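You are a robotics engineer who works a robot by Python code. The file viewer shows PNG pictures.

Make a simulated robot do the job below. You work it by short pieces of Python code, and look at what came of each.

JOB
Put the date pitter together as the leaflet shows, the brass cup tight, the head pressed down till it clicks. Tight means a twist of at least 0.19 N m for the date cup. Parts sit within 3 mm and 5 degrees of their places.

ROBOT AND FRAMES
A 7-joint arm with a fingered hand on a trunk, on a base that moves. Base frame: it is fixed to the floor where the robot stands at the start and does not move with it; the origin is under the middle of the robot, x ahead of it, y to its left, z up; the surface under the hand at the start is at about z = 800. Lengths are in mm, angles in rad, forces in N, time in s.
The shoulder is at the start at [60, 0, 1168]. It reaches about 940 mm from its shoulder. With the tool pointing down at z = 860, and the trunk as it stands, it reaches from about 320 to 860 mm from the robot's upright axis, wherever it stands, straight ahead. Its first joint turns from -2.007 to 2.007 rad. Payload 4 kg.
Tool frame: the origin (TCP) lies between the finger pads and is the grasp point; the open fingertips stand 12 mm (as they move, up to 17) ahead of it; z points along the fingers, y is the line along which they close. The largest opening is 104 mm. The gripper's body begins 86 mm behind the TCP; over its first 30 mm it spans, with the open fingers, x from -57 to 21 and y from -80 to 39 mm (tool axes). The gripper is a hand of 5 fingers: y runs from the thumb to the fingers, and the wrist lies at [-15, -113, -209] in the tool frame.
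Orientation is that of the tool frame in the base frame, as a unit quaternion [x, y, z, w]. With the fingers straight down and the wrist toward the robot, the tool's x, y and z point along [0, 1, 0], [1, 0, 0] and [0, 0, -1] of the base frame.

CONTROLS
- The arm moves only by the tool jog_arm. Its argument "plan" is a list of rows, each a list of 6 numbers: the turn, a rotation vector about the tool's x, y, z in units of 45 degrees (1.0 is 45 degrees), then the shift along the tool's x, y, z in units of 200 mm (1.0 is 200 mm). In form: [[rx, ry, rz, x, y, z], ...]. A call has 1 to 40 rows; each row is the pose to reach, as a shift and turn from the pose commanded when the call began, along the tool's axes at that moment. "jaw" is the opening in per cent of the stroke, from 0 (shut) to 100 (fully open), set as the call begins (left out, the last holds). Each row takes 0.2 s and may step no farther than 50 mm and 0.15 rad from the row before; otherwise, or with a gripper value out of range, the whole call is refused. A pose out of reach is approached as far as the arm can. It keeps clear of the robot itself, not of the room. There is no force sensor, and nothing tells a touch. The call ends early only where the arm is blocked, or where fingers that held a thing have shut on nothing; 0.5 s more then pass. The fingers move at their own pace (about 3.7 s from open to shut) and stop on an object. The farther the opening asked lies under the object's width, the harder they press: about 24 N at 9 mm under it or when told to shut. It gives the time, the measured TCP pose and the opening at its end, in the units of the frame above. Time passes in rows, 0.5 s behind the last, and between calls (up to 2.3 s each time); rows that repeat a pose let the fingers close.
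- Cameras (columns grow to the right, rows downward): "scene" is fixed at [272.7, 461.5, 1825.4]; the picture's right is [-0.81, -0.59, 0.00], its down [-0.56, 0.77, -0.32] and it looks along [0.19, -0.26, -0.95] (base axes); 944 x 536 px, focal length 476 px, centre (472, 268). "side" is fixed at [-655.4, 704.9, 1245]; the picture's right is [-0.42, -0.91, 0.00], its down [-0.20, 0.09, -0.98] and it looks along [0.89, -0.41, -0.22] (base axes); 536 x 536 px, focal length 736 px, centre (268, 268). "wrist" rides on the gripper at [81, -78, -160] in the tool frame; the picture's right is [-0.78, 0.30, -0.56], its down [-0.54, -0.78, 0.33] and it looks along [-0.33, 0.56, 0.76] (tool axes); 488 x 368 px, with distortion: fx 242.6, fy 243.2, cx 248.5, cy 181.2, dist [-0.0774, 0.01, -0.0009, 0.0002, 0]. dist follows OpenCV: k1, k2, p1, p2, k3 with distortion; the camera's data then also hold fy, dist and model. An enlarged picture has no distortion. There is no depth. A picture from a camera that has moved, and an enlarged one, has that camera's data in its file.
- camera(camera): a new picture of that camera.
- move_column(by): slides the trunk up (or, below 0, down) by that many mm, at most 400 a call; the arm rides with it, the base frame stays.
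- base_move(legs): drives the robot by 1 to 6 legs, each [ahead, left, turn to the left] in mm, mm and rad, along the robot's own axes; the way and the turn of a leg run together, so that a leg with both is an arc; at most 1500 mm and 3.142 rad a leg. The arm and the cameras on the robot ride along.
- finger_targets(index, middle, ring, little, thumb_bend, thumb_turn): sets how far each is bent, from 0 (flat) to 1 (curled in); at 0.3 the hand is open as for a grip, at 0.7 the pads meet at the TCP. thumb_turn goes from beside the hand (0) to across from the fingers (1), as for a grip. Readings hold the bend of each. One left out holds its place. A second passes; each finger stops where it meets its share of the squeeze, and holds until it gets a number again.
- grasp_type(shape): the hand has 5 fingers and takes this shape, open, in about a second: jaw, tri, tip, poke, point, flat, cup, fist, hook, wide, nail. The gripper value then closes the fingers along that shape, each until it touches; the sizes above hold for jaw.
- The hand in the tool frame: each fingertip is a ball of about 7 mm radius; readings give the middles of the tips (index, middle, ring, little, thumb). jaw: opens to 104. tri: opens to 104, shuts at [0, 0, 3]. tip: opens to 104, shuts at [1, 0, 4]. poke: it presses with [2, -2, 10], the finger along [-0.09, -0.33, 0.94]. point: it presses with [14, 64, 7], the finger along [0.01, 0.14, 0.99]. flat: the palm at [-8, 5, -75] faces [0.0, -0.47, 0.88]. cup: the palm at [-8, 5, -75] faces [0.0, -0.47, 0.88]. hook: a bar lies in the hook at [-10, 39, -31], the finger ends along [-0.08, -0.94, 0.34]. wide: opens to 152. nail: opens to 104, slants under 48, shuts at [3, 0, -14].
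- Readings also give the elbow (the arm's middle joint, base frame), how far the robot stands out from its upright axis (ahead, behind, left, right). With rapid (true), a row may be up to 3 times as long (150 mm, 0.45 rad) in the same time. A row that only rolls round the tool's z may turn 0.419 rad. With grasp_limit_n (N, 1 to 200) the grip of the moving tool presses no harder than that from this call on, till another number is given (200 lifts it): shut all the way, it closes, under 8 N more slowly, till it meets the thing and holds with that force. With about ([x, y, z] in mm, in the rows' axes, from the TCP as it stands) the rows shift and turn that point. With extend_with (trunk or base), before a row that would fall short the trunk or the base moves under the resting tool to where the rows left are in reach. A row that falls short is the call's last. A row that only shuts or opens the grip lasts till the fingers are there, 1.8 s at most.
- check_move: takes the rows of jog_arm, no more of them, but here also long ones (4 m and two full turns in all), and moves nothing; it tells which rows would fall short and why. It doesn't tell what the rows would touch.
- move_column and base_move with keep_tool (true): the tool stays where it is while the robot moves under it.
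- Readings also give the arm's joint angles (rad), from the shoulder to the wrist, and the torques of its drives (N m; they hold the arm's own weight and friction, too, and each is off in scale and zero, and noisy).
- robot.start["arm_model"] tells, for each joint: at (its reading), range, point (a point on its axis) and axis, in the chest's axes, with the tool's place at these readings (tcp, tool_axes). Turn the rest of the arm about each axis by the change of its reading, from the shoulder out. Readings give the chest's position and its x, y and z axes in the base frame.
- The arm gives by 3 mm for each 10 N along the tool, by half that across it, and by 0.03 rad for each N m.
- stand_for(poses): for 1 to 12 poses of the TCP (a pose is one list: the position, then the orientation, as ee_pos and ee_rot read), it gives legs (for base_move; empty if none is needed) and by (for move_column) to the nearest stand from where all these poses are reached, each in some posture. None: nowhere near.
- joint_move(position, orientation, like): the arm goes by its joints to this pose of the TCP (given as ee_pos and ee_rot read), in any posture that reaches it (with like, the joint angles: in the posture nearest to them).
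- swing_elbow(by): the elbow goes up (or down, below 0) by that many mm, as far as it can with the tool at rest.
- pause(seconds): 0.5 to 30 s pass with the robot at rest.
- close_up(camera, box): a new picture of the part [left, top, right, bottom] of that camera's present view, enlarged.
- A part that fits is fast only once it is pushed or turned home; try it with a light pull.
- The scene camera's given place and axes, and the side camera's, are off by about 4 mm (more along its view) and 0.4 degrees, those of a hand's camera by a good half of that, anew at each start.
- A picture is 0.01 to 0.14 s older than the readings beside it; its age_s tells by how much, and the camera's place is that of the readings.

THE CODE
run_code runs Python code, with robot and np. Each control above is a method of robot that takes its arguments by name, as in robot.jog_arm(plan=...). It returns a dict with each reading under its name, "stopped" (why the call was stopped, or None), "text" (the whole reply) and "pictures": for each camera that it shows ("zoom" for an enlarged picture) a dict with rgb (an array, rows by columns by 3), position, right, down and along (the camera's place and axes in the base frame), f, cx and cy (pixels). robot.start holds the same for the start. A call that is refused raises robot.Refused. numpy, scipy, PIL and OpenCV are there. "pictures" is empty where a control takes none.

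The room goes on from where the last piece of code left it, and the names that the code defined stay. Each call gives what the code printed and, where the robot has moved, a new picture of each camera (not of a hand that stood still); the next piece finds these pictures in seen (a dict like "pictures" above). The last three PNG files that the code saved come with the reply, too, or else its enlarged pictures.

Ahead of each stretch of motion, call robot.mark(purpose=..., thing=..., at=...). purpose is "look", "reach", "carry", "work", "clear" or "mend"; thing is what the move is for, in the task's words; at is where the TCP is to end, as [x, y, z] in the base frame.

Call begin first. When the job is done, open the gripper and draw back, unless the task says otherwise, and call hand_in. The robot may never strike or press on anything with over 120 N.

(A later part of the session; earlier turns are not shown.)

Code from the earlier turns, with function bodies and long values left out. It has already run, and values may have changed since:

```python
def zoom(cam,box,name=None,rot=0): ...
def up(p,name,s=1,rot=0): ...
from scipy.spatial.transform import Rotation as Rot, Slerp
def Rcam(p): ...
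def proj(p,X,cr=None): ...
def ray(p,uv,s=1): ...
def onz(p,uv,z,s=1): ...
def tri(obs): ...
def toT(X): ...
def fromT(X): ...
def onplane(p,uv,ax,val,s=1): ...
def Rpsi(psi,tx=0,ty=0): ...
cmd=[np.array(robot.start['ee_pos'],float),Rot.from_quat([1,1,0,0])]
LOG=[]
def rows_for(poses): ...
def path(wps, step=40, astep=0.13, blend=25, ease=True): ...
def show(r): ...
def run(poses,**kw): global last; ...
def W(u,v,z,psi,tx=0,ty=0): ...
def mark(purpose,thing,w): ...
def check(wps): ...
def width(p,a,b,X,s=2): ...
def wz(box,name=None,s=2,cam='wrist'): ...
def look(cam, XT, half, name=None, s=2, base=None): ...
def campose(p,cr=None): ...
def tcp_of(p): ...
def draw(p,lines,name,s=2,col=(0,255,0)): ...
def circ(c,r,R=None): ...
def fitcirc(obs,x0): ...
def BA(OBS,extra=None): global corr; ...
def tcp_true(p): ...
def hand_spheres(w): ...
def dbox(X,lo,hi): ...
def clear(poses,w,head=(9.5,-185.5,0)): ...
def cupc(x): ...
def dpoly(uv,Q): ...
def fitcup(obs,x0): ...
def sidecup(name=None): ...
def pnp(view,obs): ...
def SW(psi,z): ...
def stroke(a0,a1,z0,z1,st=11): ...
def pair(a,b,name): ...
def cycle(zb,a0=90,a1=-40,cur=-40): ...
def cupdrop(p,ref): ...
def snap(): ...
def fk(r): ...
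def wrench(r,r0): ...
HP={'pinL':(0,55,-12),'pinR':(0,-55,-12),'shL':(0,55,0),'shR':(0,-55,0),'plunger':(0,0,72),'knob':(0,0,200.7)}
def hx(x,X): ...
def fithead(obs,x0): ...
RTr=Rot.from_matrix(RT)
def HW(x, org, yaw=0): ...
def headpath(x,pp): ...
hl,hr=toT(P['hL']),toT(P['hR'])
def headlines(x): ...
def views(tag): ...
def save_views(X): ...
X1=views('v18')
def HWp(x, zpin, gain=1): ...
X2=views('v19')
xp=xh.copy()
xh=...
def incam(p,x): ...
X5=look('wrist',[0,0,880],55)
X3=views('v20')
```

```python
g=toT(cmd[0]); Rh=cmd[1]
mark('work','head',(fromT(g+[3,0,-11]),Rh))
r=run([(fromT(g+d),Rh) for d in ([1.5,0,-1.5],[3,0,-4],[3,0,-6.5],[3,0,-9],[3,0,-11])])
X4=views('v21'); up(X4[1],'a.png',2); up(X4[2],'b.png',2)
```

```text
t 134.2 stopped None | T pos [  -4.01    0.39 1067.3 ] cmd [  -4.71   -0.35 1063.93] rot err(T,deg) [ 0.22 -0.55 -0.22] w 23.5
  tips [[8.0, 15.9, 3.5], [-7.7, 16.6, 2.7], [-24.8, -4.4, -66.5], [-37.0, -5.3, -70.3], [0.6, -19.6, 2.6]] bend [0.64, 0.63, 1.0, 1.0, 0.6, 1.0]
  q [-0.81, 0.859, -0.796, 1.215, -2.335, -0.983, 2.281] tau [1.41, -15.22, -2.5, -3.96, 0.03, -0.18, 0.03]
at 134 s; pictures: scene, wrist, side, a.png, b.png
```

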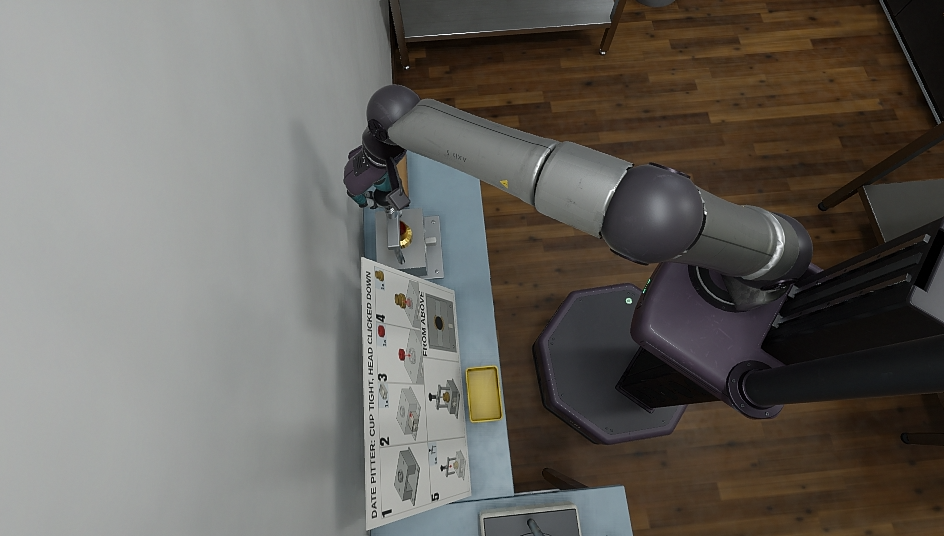

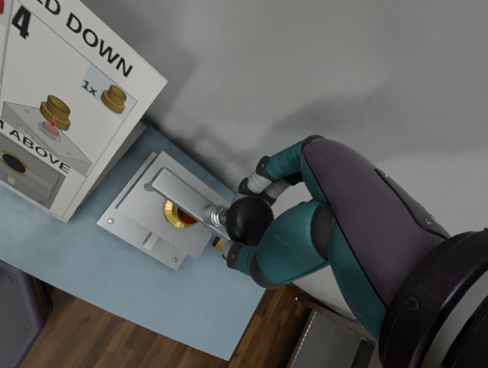

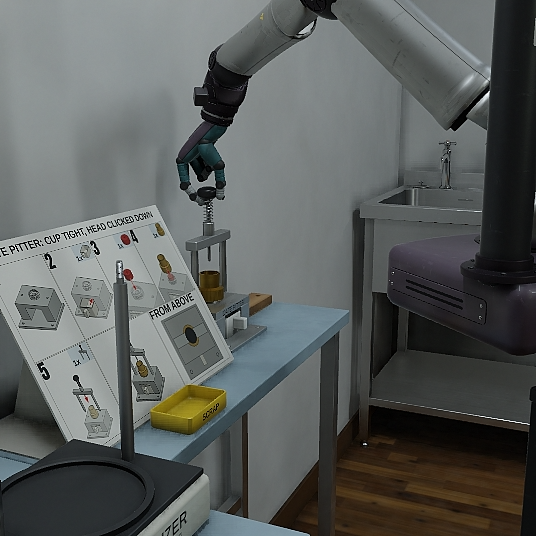

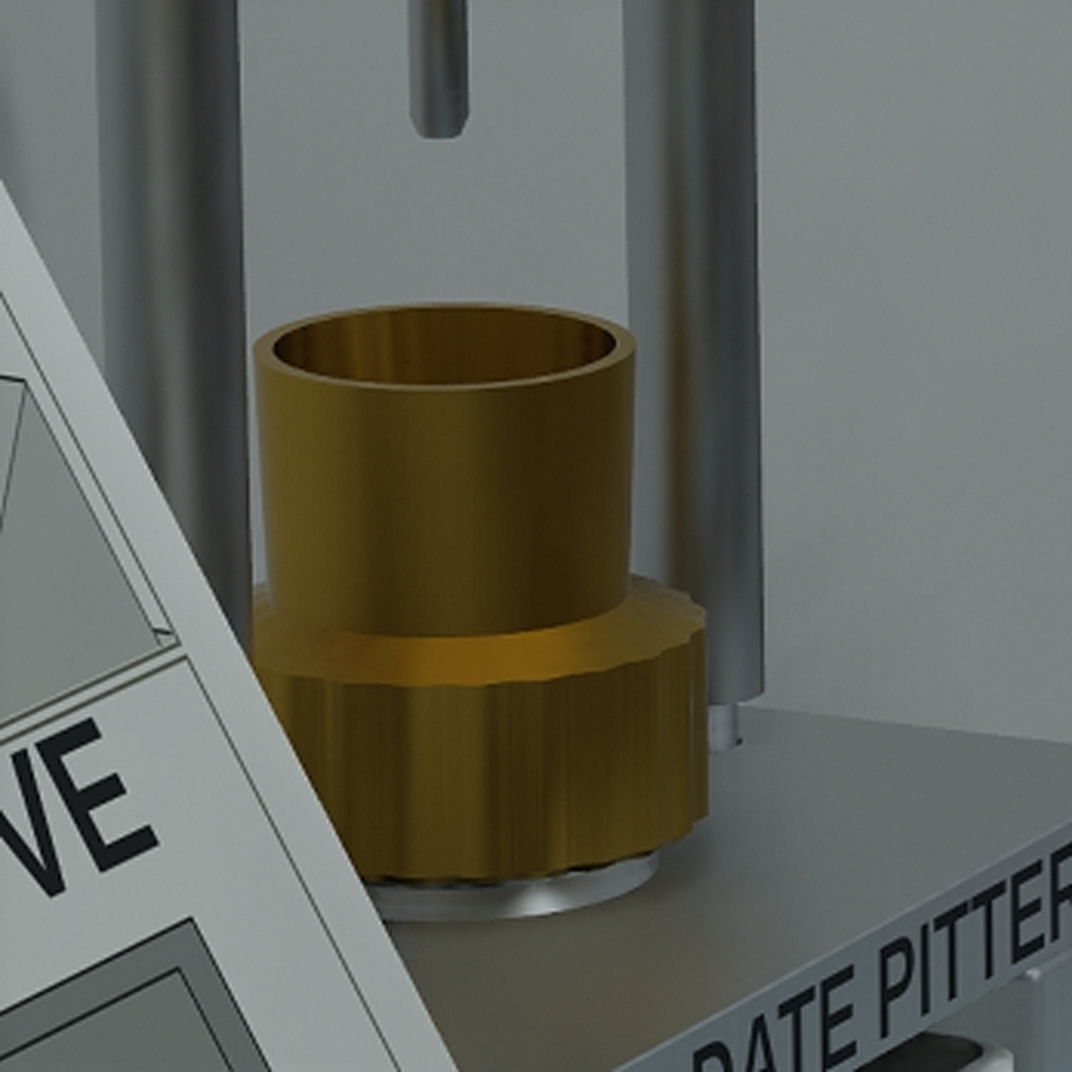

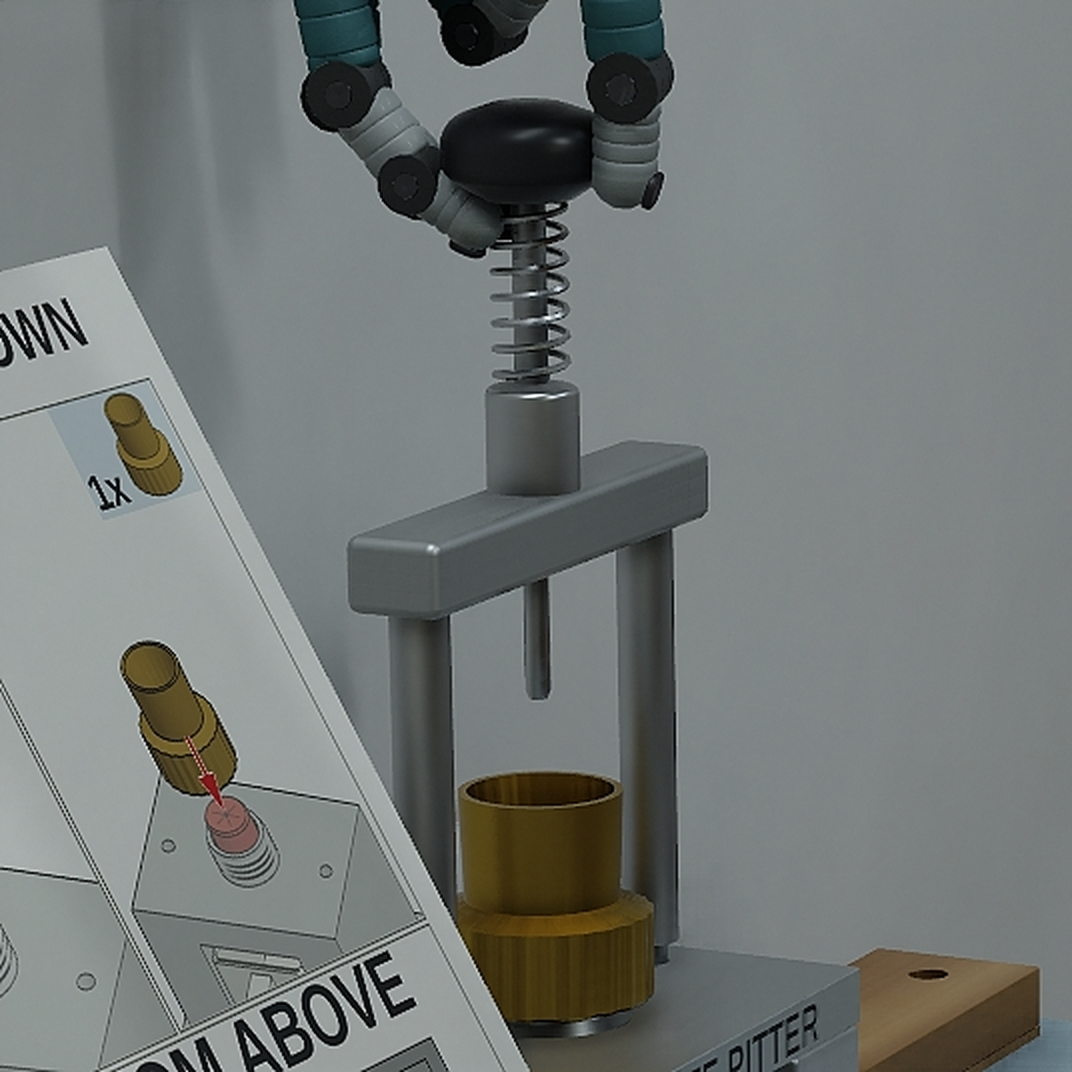

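```python
r0=LOG[-3][2]; print(wrench(LOG[-1][2],r0)[0])
r=run([(fromT(g+d),Rh) for d in ([2.6,0,-13],[2.2,0,-15],[1.8,0,-16.7],[1.5,0,-18])])
print(wrench(LOG[-1][2],r0)[0])
X4=views('v21'); up(X4[1],'a.png',2); up(X4[2],'b.png',2)
```

```text
[ 5.37 -3.45 -9.86  0.9   1.59  0.2 ]
t 135.6 stopped None | T pos [  -4.01    0.25 1062.9 ] cmd [  -6.21   -0.35 1056.93] rot err(T,deg) [ 0.27 -0.65 -0.22] w 23.4
  tips [[8.2, 15.5, 3.1], [-9.8, 17.0, 1.4], [-24.8, -4.4, -66.5], [-37.0, -5.3, -70.3], [-0.1, -20.9, 3.4]] bend [0.65, 0.64, 1.0, 1.0, 0.6, 1.0]
  q [-0.808, 0.86, -0.791, 1.227, -2.327, -0.965, 2.271] tau [0.59, -14.46, -2.44, -2.58, -0.21, -0.38, 0.02]
[  0.04  -0.05 -11.67   0.03   0.59   0.01]
at 136 s; pictures: scene, wrist, side, a.png, b.png
```

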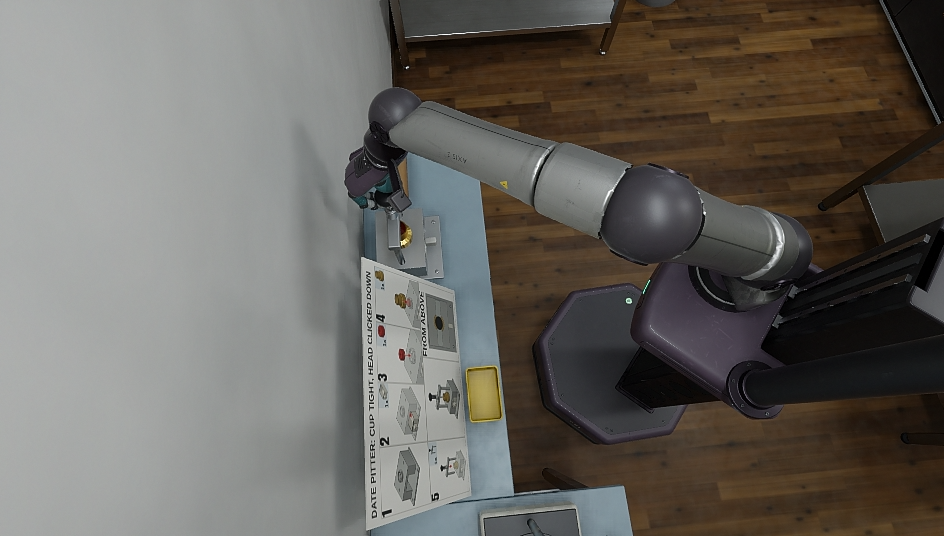

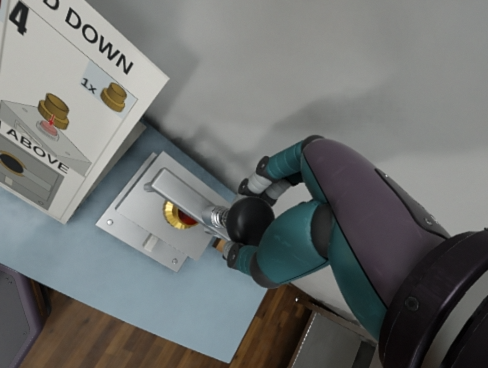

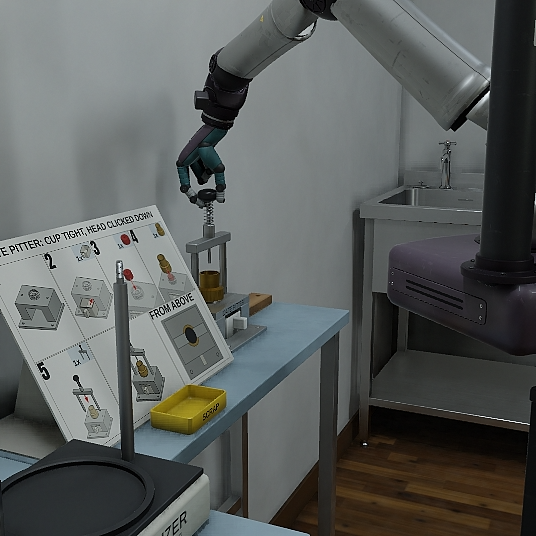

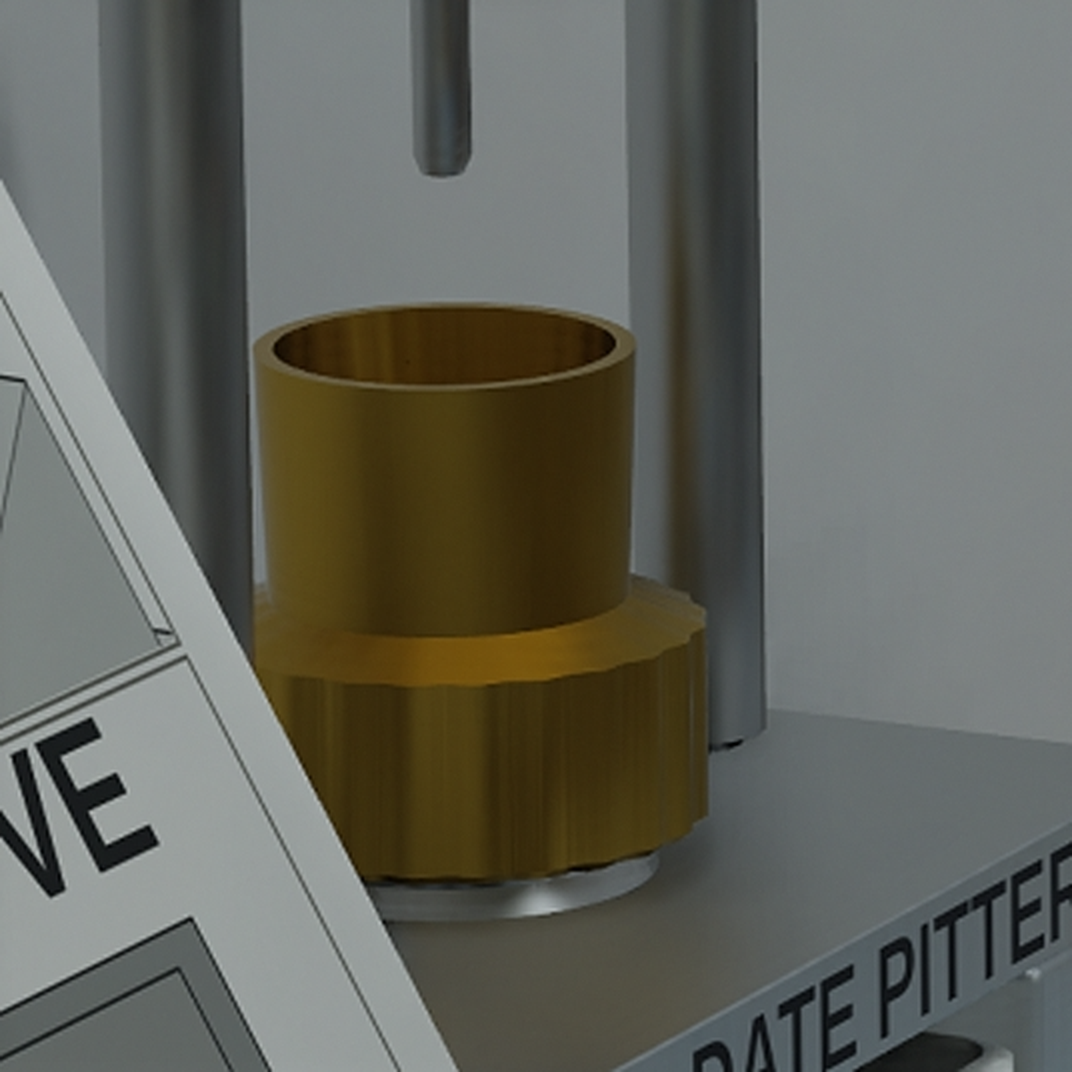

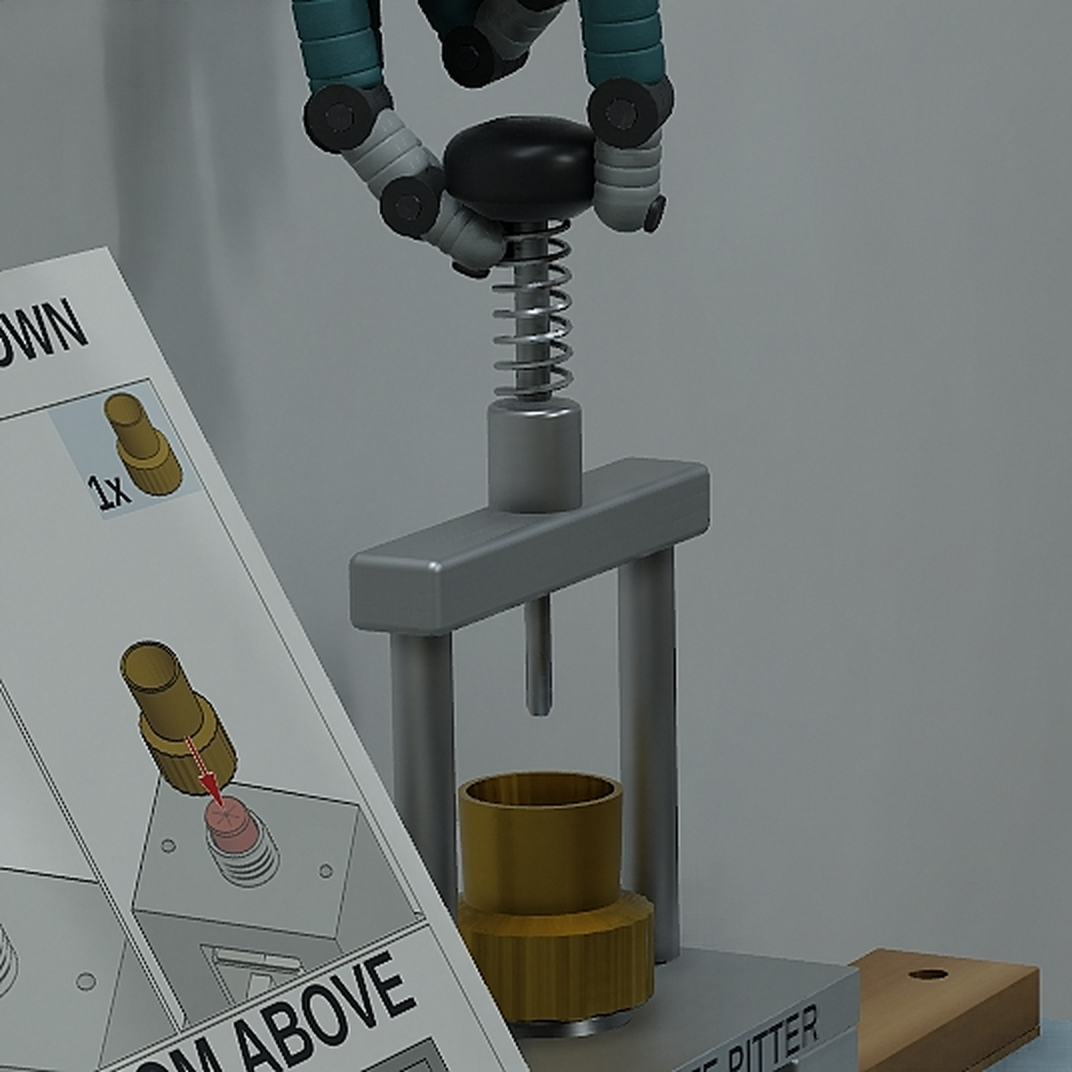

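```python
r=run([(fromT(g+d),Rh) for d in ([1.3,0,-20],[1.1,0,-21.7],[1.0,0,-23])])
print(wrench(LOG[-1][2],r0)[0])
X5=views('v22'); up(X5[1],'a.png',2); up(X5[2],'b.png',2)
```

```text
t 136.5 stopped None | T pos [  -4.59   -1.77 1061.7 ] cmd [  -6.71   -0.35 1051.93] rot err(T,deg) [ 0.19 -1.08 -0.4 ] w 23.4
  tips [[8.2, 15.5, 3.1], [-8.6, 15.8, 2.8], [-24.8, -4.4, -66.5], [-37.0, -5.3, -70.3], [-0.1, -20.9, 3.4]] bend [0.65, 0.65, 1.0, 1.0, 0.6, 1.0]
  q [-0.81, 0.862, -0.791, 1.234, -2.323, -0.958, 2.265] tau [0.32, -10.64, -1.24, -1.63, -0.22, -0.93, 0.15]
[  5.76  -1.68 -16.67   0.72   2.13   0.02]
at 137 s; pictures: scene, wrist, side, a.png, b.png
```

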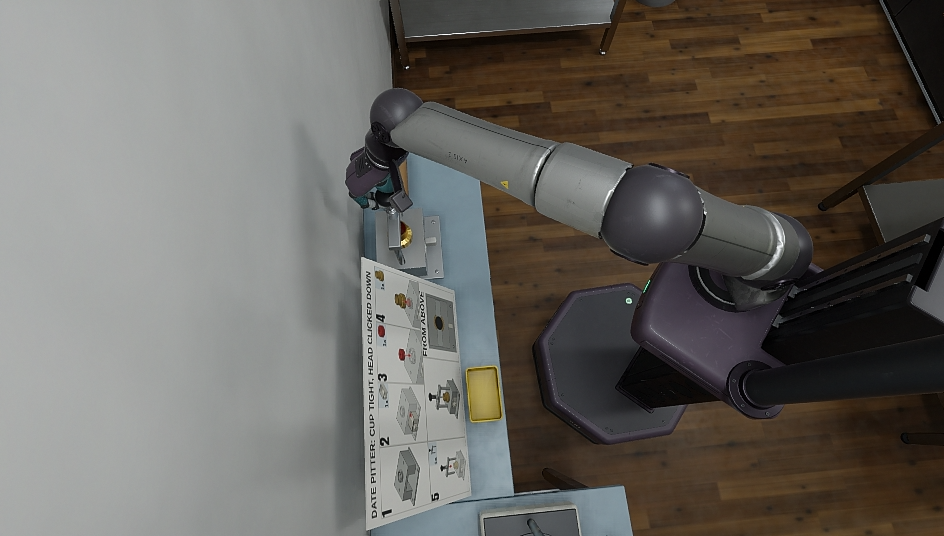

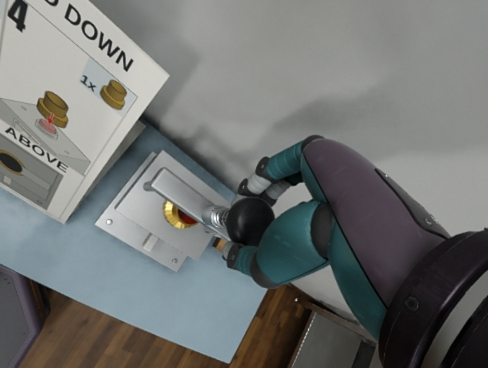

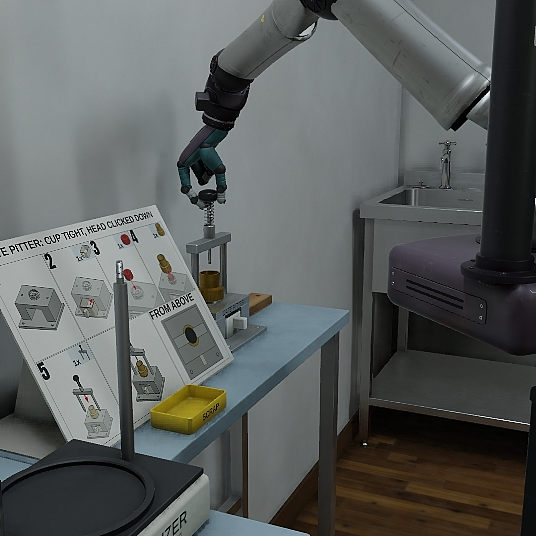

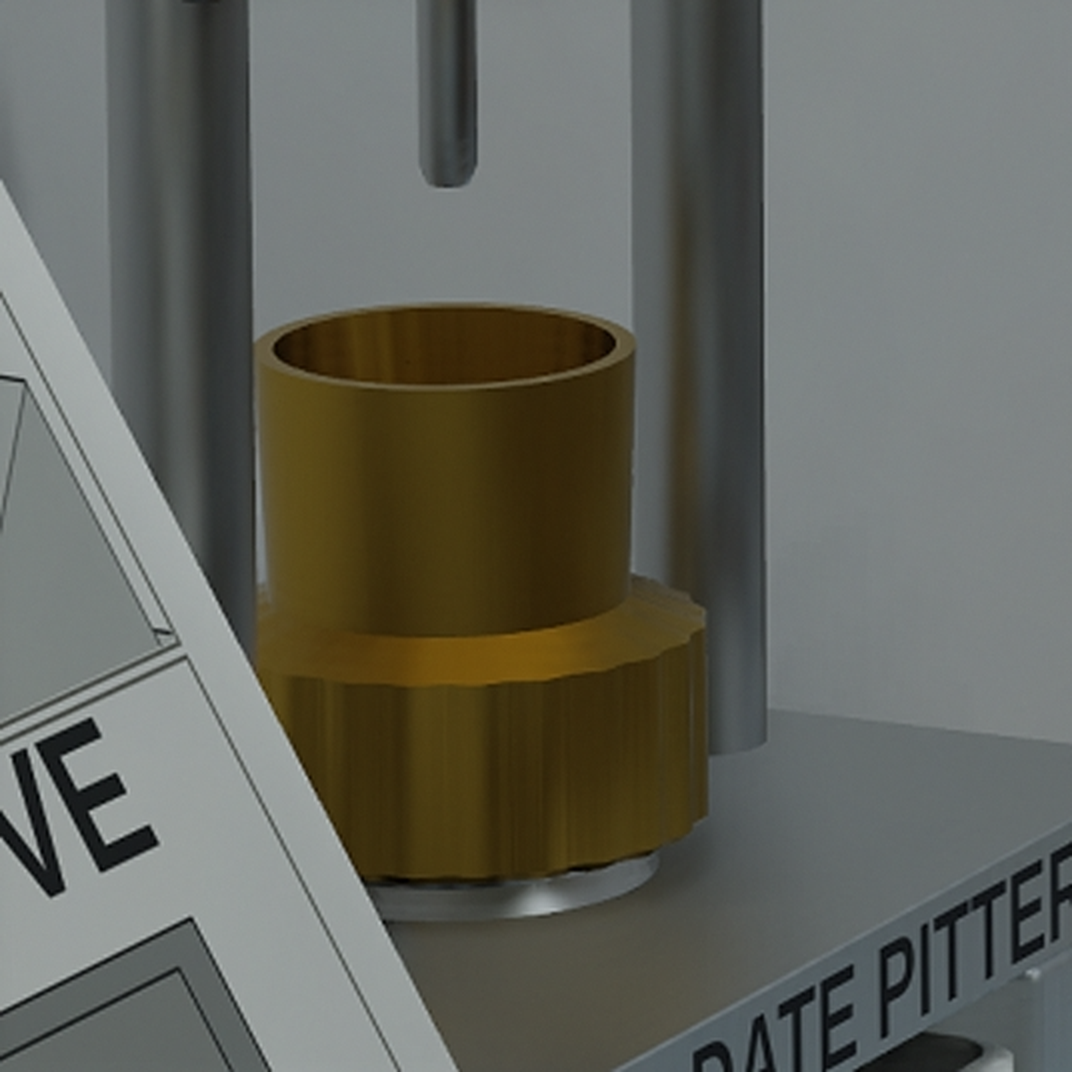

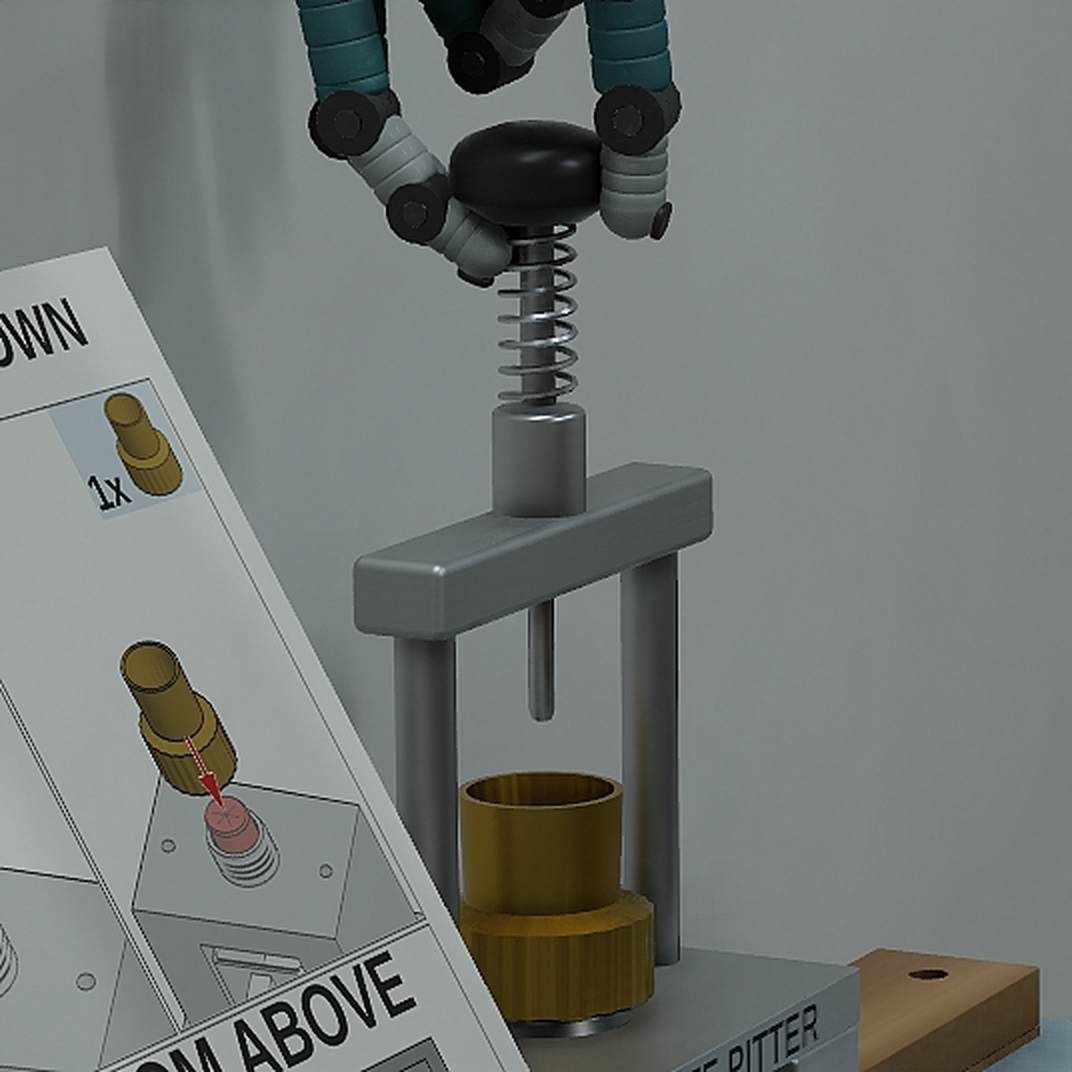

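```python
def tipz(p):
    a=p['rgb'].astype(float).mean(2)[60:130,218:230].mean(1); d=np.diff(a); i=np.argmax(d); w=np.maximum(d[i-2:i+3],0)
    return round(float((60+i+1+(w*np.arange(-2,3)).sum()/w.sum())*2/9.5),2)
print('tip',tipz(X4[1]),tipz(X5[1]))
r=run([(fromT(g+d),Rh) for d in ([0.8,0.3,-24.7],[0.6,0.5,-26])])
X6=views('v23'); print(wrench(LOG[-1][2],r0)[0],'tip',tipz(X6[1]))
if abs(tipz(X6[1])-tipz(X5[1]))<0.25:
    mark('work','head',(fromT(g+[3,0,-6]),Rh))
    r=run([(fromT(g+d),Rh) for d in ([1.2,0.3,-21],[2,0,-15],[2.6,0,-10.5],[3,0,-7.5],[3,0,-6])])
    X7=views('v24'); print(wrench(LOG[-1][2],r0)[0],'tip',tipz(X7[1])); up(X7[1],'a.png',2); up(X7[2],'b.png',2)
```

```text
tip 18.59 19.76
t 137.4 stopped None | T pos [  -5.06   -0.95 1060.6 ] cmd [  -7.11    0.15 1048.93] rot err(T,deg) [ 0.01 -1.18 -0.21] w 23.5
  tips [[9.1, 14.4, 2.9], [-9.0, 15.8, 1.2], [-24.8, -4.4, -66.5], [-37.0, -5.3, -70.3], [-0.1, -20.9, 3.4]] bend [0.65, 0.65, 1.0, 1.0, 0.59, 1.0]
  q [-0.81, 0.864, -0.789, 1.237, -2.32, -0.949, 2.262] tau [-0.44, -8.84, 0.02, -0.23, -0.13, -1.45, 0.1]
[  3.93   0.05 -20.19   0.72   1.78   0.14] tip 19.77
t 139.0 stopped None | T pos [  -5.7    -0.92 1066.3 ] cmd [  -4.71   -0.35 1068.93] rot err(T,deg) [ 0.32 -0.25 -0.25] w 21.9
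  tips [[9.5, 18.3, 3.8], [-9.1, 17.4, 2.9], [-24.8, -4.4, -66.5], [-37.0, -5.3, -70.3], [0.2, -17.7, 1.0]] bend [0.61, 0.62, 1.0, 1.0, 0.61, 1.0]
  q [-0.817, 0.853, -0.803, 1.23, -2.33, -0.979, 2.272] tau [1.45, -27.44, -6.64, -10.18, 0.37, 0.38, 0.15]
[ 2.55 -2.23 12.27  0.6   1.38  0.02] tip 18.03
at 139 s; pictures: scene, wrist, side, a.png, b.png
```

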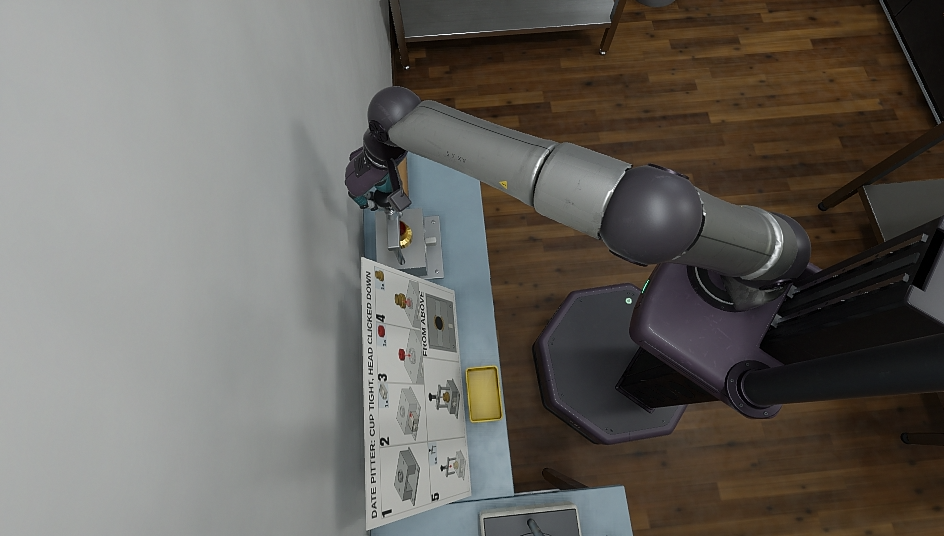

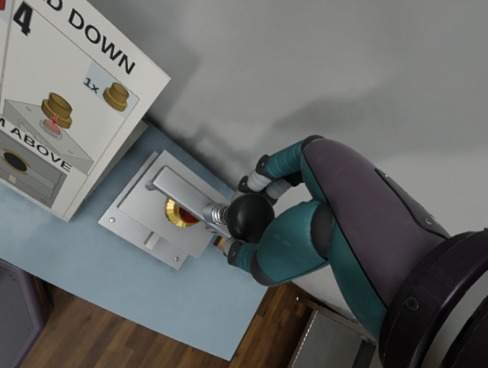

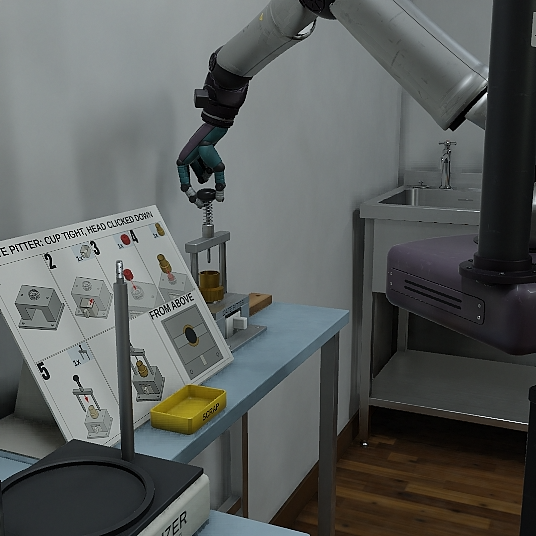

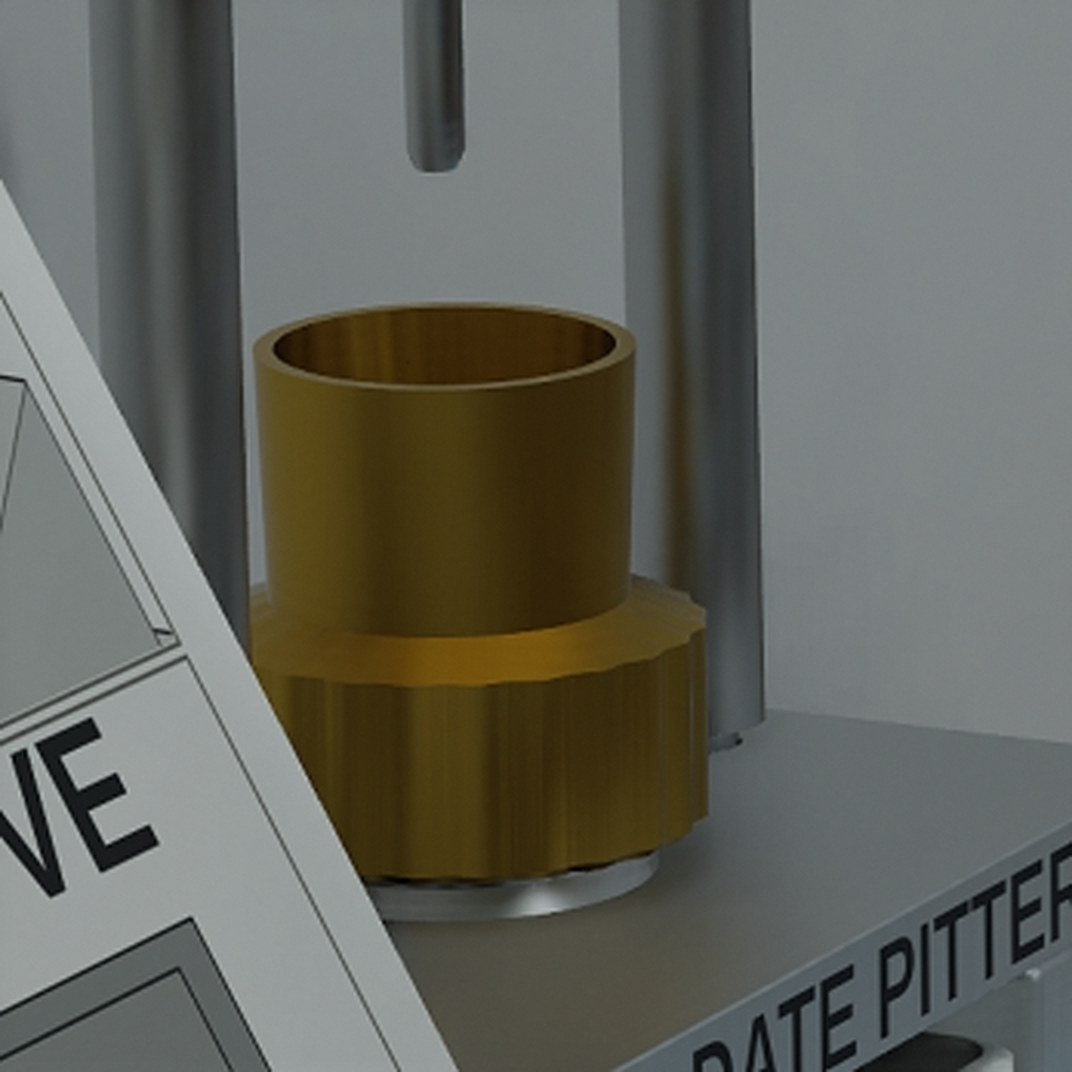

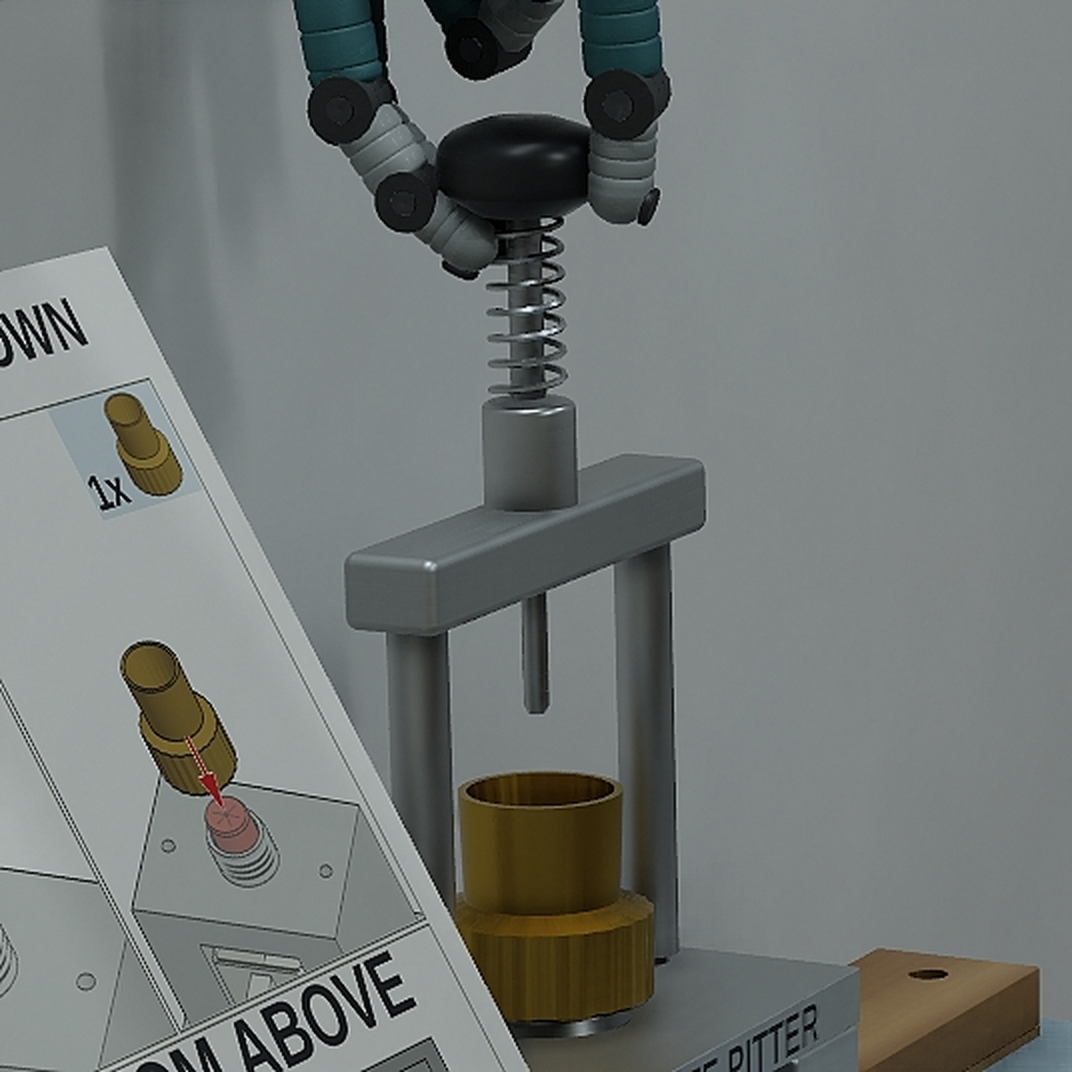

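```python
mark('work','head',(fromT(g+[0,0,-28]),Rh))
r=run([(fromT(g+d),Rh) for d in ([2,-0.5,-8.5],[1,-1,-10.5])])
X8=views('v25'); print(wrench(LOG[-1][2],r0)[0],'tip',tipz(X8[1])); up(X8[1],'a.png',2); up(X8[2],'b.png',2)
```

```text
t 139.9 stopped None | T pos [  -7.06    0.41 1064.1 ] cmd [  -6.71   -1.35 1064.43] rot err(T,deg) [ 0.28 -0.39 -0.13] w 22.9
  tips [[9.2, 17.8, 4.4], [-9.5, 16.4, 3.2], [-24.8, -4.4, -66.5], [-37.0, -5.3, -70.3], [-0.1, -18.0, 3.2]] bend [0.62, 0.63, 1.0, 1.0, 0.61, 1.0]
  q [-0.815, 0.855, -0.801, 1.236, -2.325, -0.974, 2.267] tau [2.61, -21.73, -5.37, -7.19, -0.09, 0.36, 0.01]
[ 4.07 -4.97  1.86  0.86  1.57  0.16] tip 17.48
at 140 s; pictures: scene, wrist, side, a.png, b.png
```

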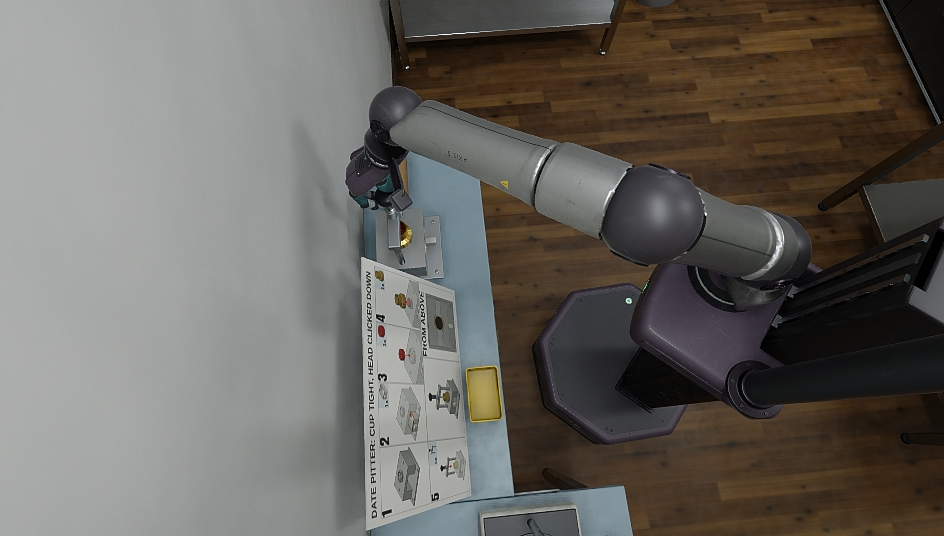

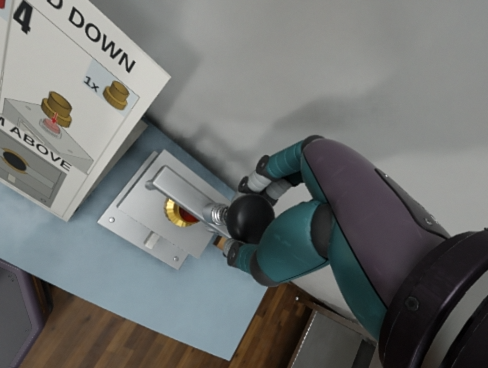

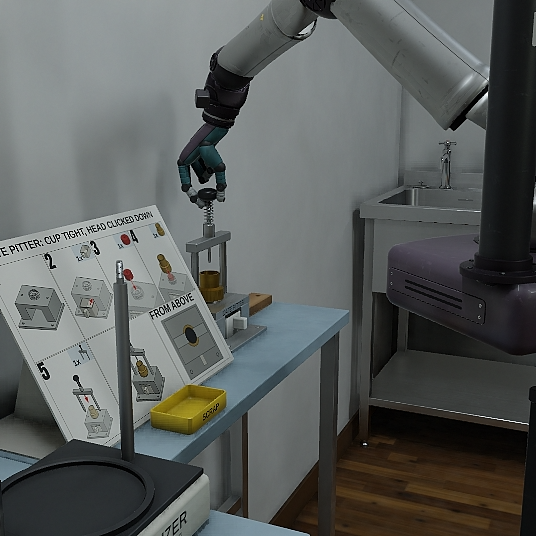

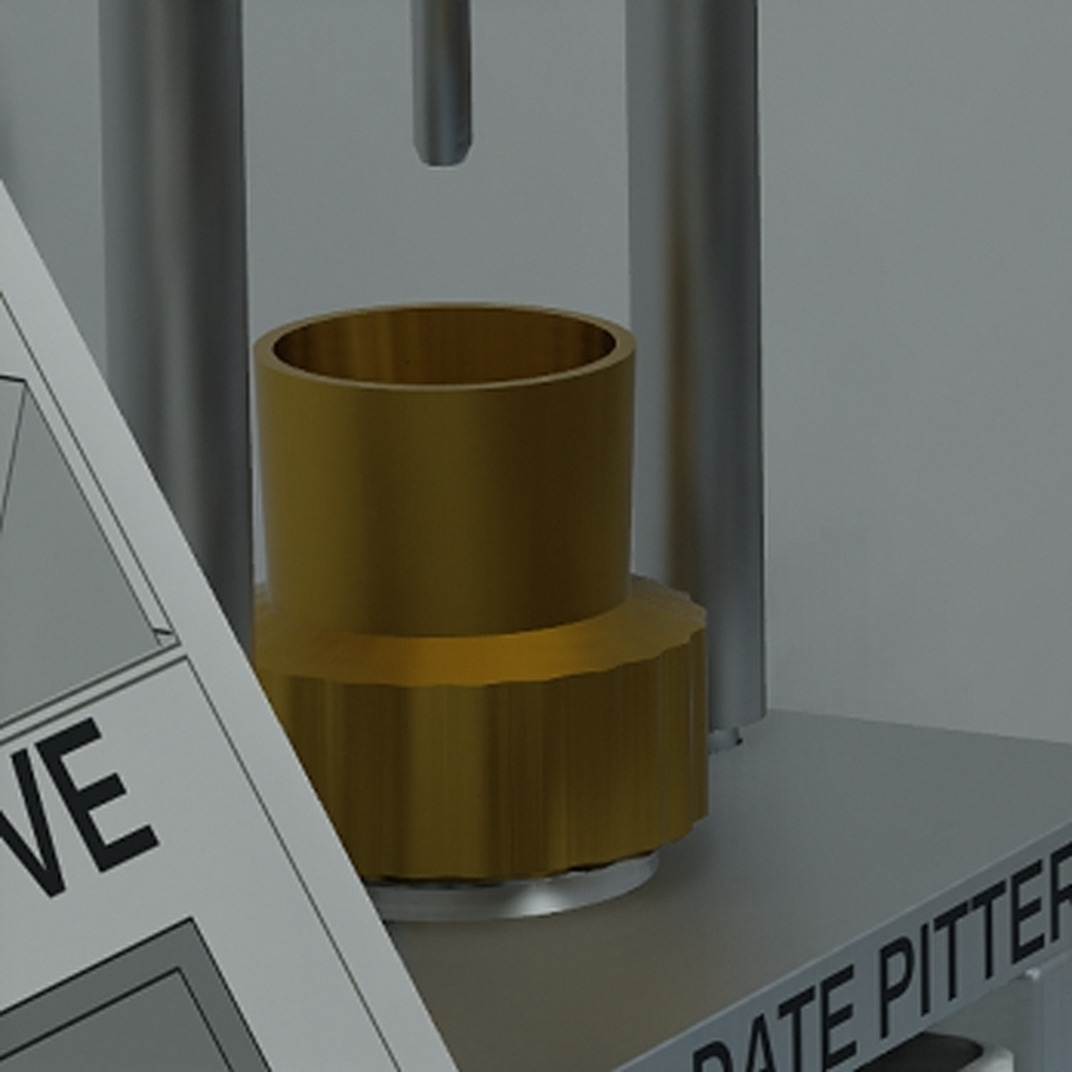

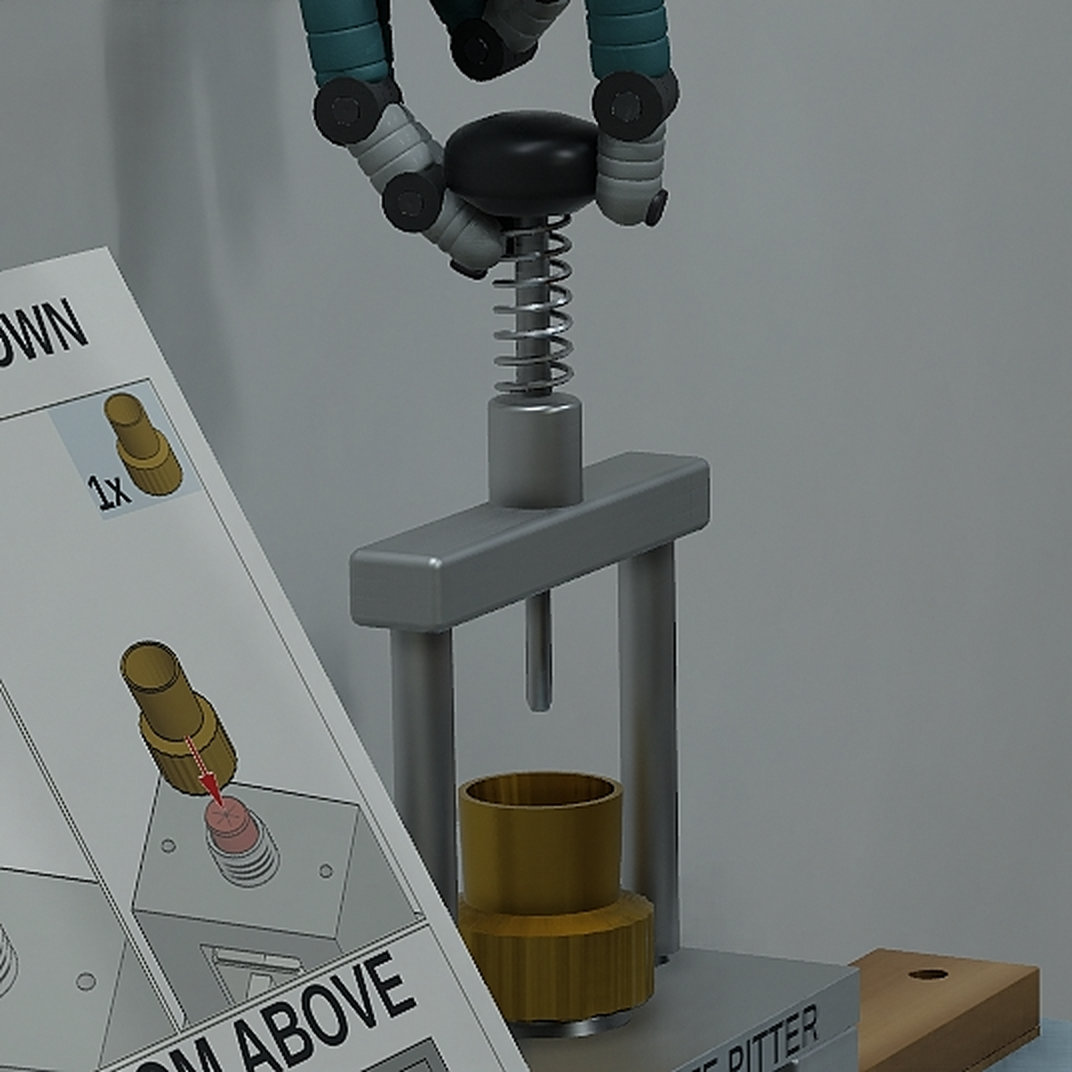

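```python
r=run([(fromT(g+d),Rh) for d in ([1,-0.5,-14],[0.9,0,-18],[0.7,0.3,-22],[0.5,0.5,-25.5],[0.1,0.6,-28.5],[-0.3,0.7,-31])])
X9=views('v26'); print(wrench(LOG[-1][2],r0)[0],'tip',tipz(X9[1])); up(X9[1],'a.png',2); up(X9[2],'b.png',2)
```

```text
t 141.4 stopped None | T pos [  -6.32   -0.11 1058.1 ] cmd [  -8.01    0.35 1043.93] rot err(T,deg) [-0.2  -1.53 -0.16] w 23.8
  tips [[8.9, 14.0, 3.1], [-9.6, 14.1, 0.2], [-24.8, -4.4, -66.5], [-37.0, -5.3, -70.3], [0.0, -21.0, 3.0]] bend [0.66, 0.68, 1.0, 1.0, 0.59, 1.0]
  q [-0.815, 0.866, -0.796, 1.246, -2.306, -0.939, 2.25] tau [-0.25, -6.69, 0.47, 1.67, -0.52, -1.83, 0.04]
[  1.09   0.66 -24.02   0.51   1.46   0.13] tip 19.77
at 141 s; pictures: scene, wrist, side, a.png, b.png
```

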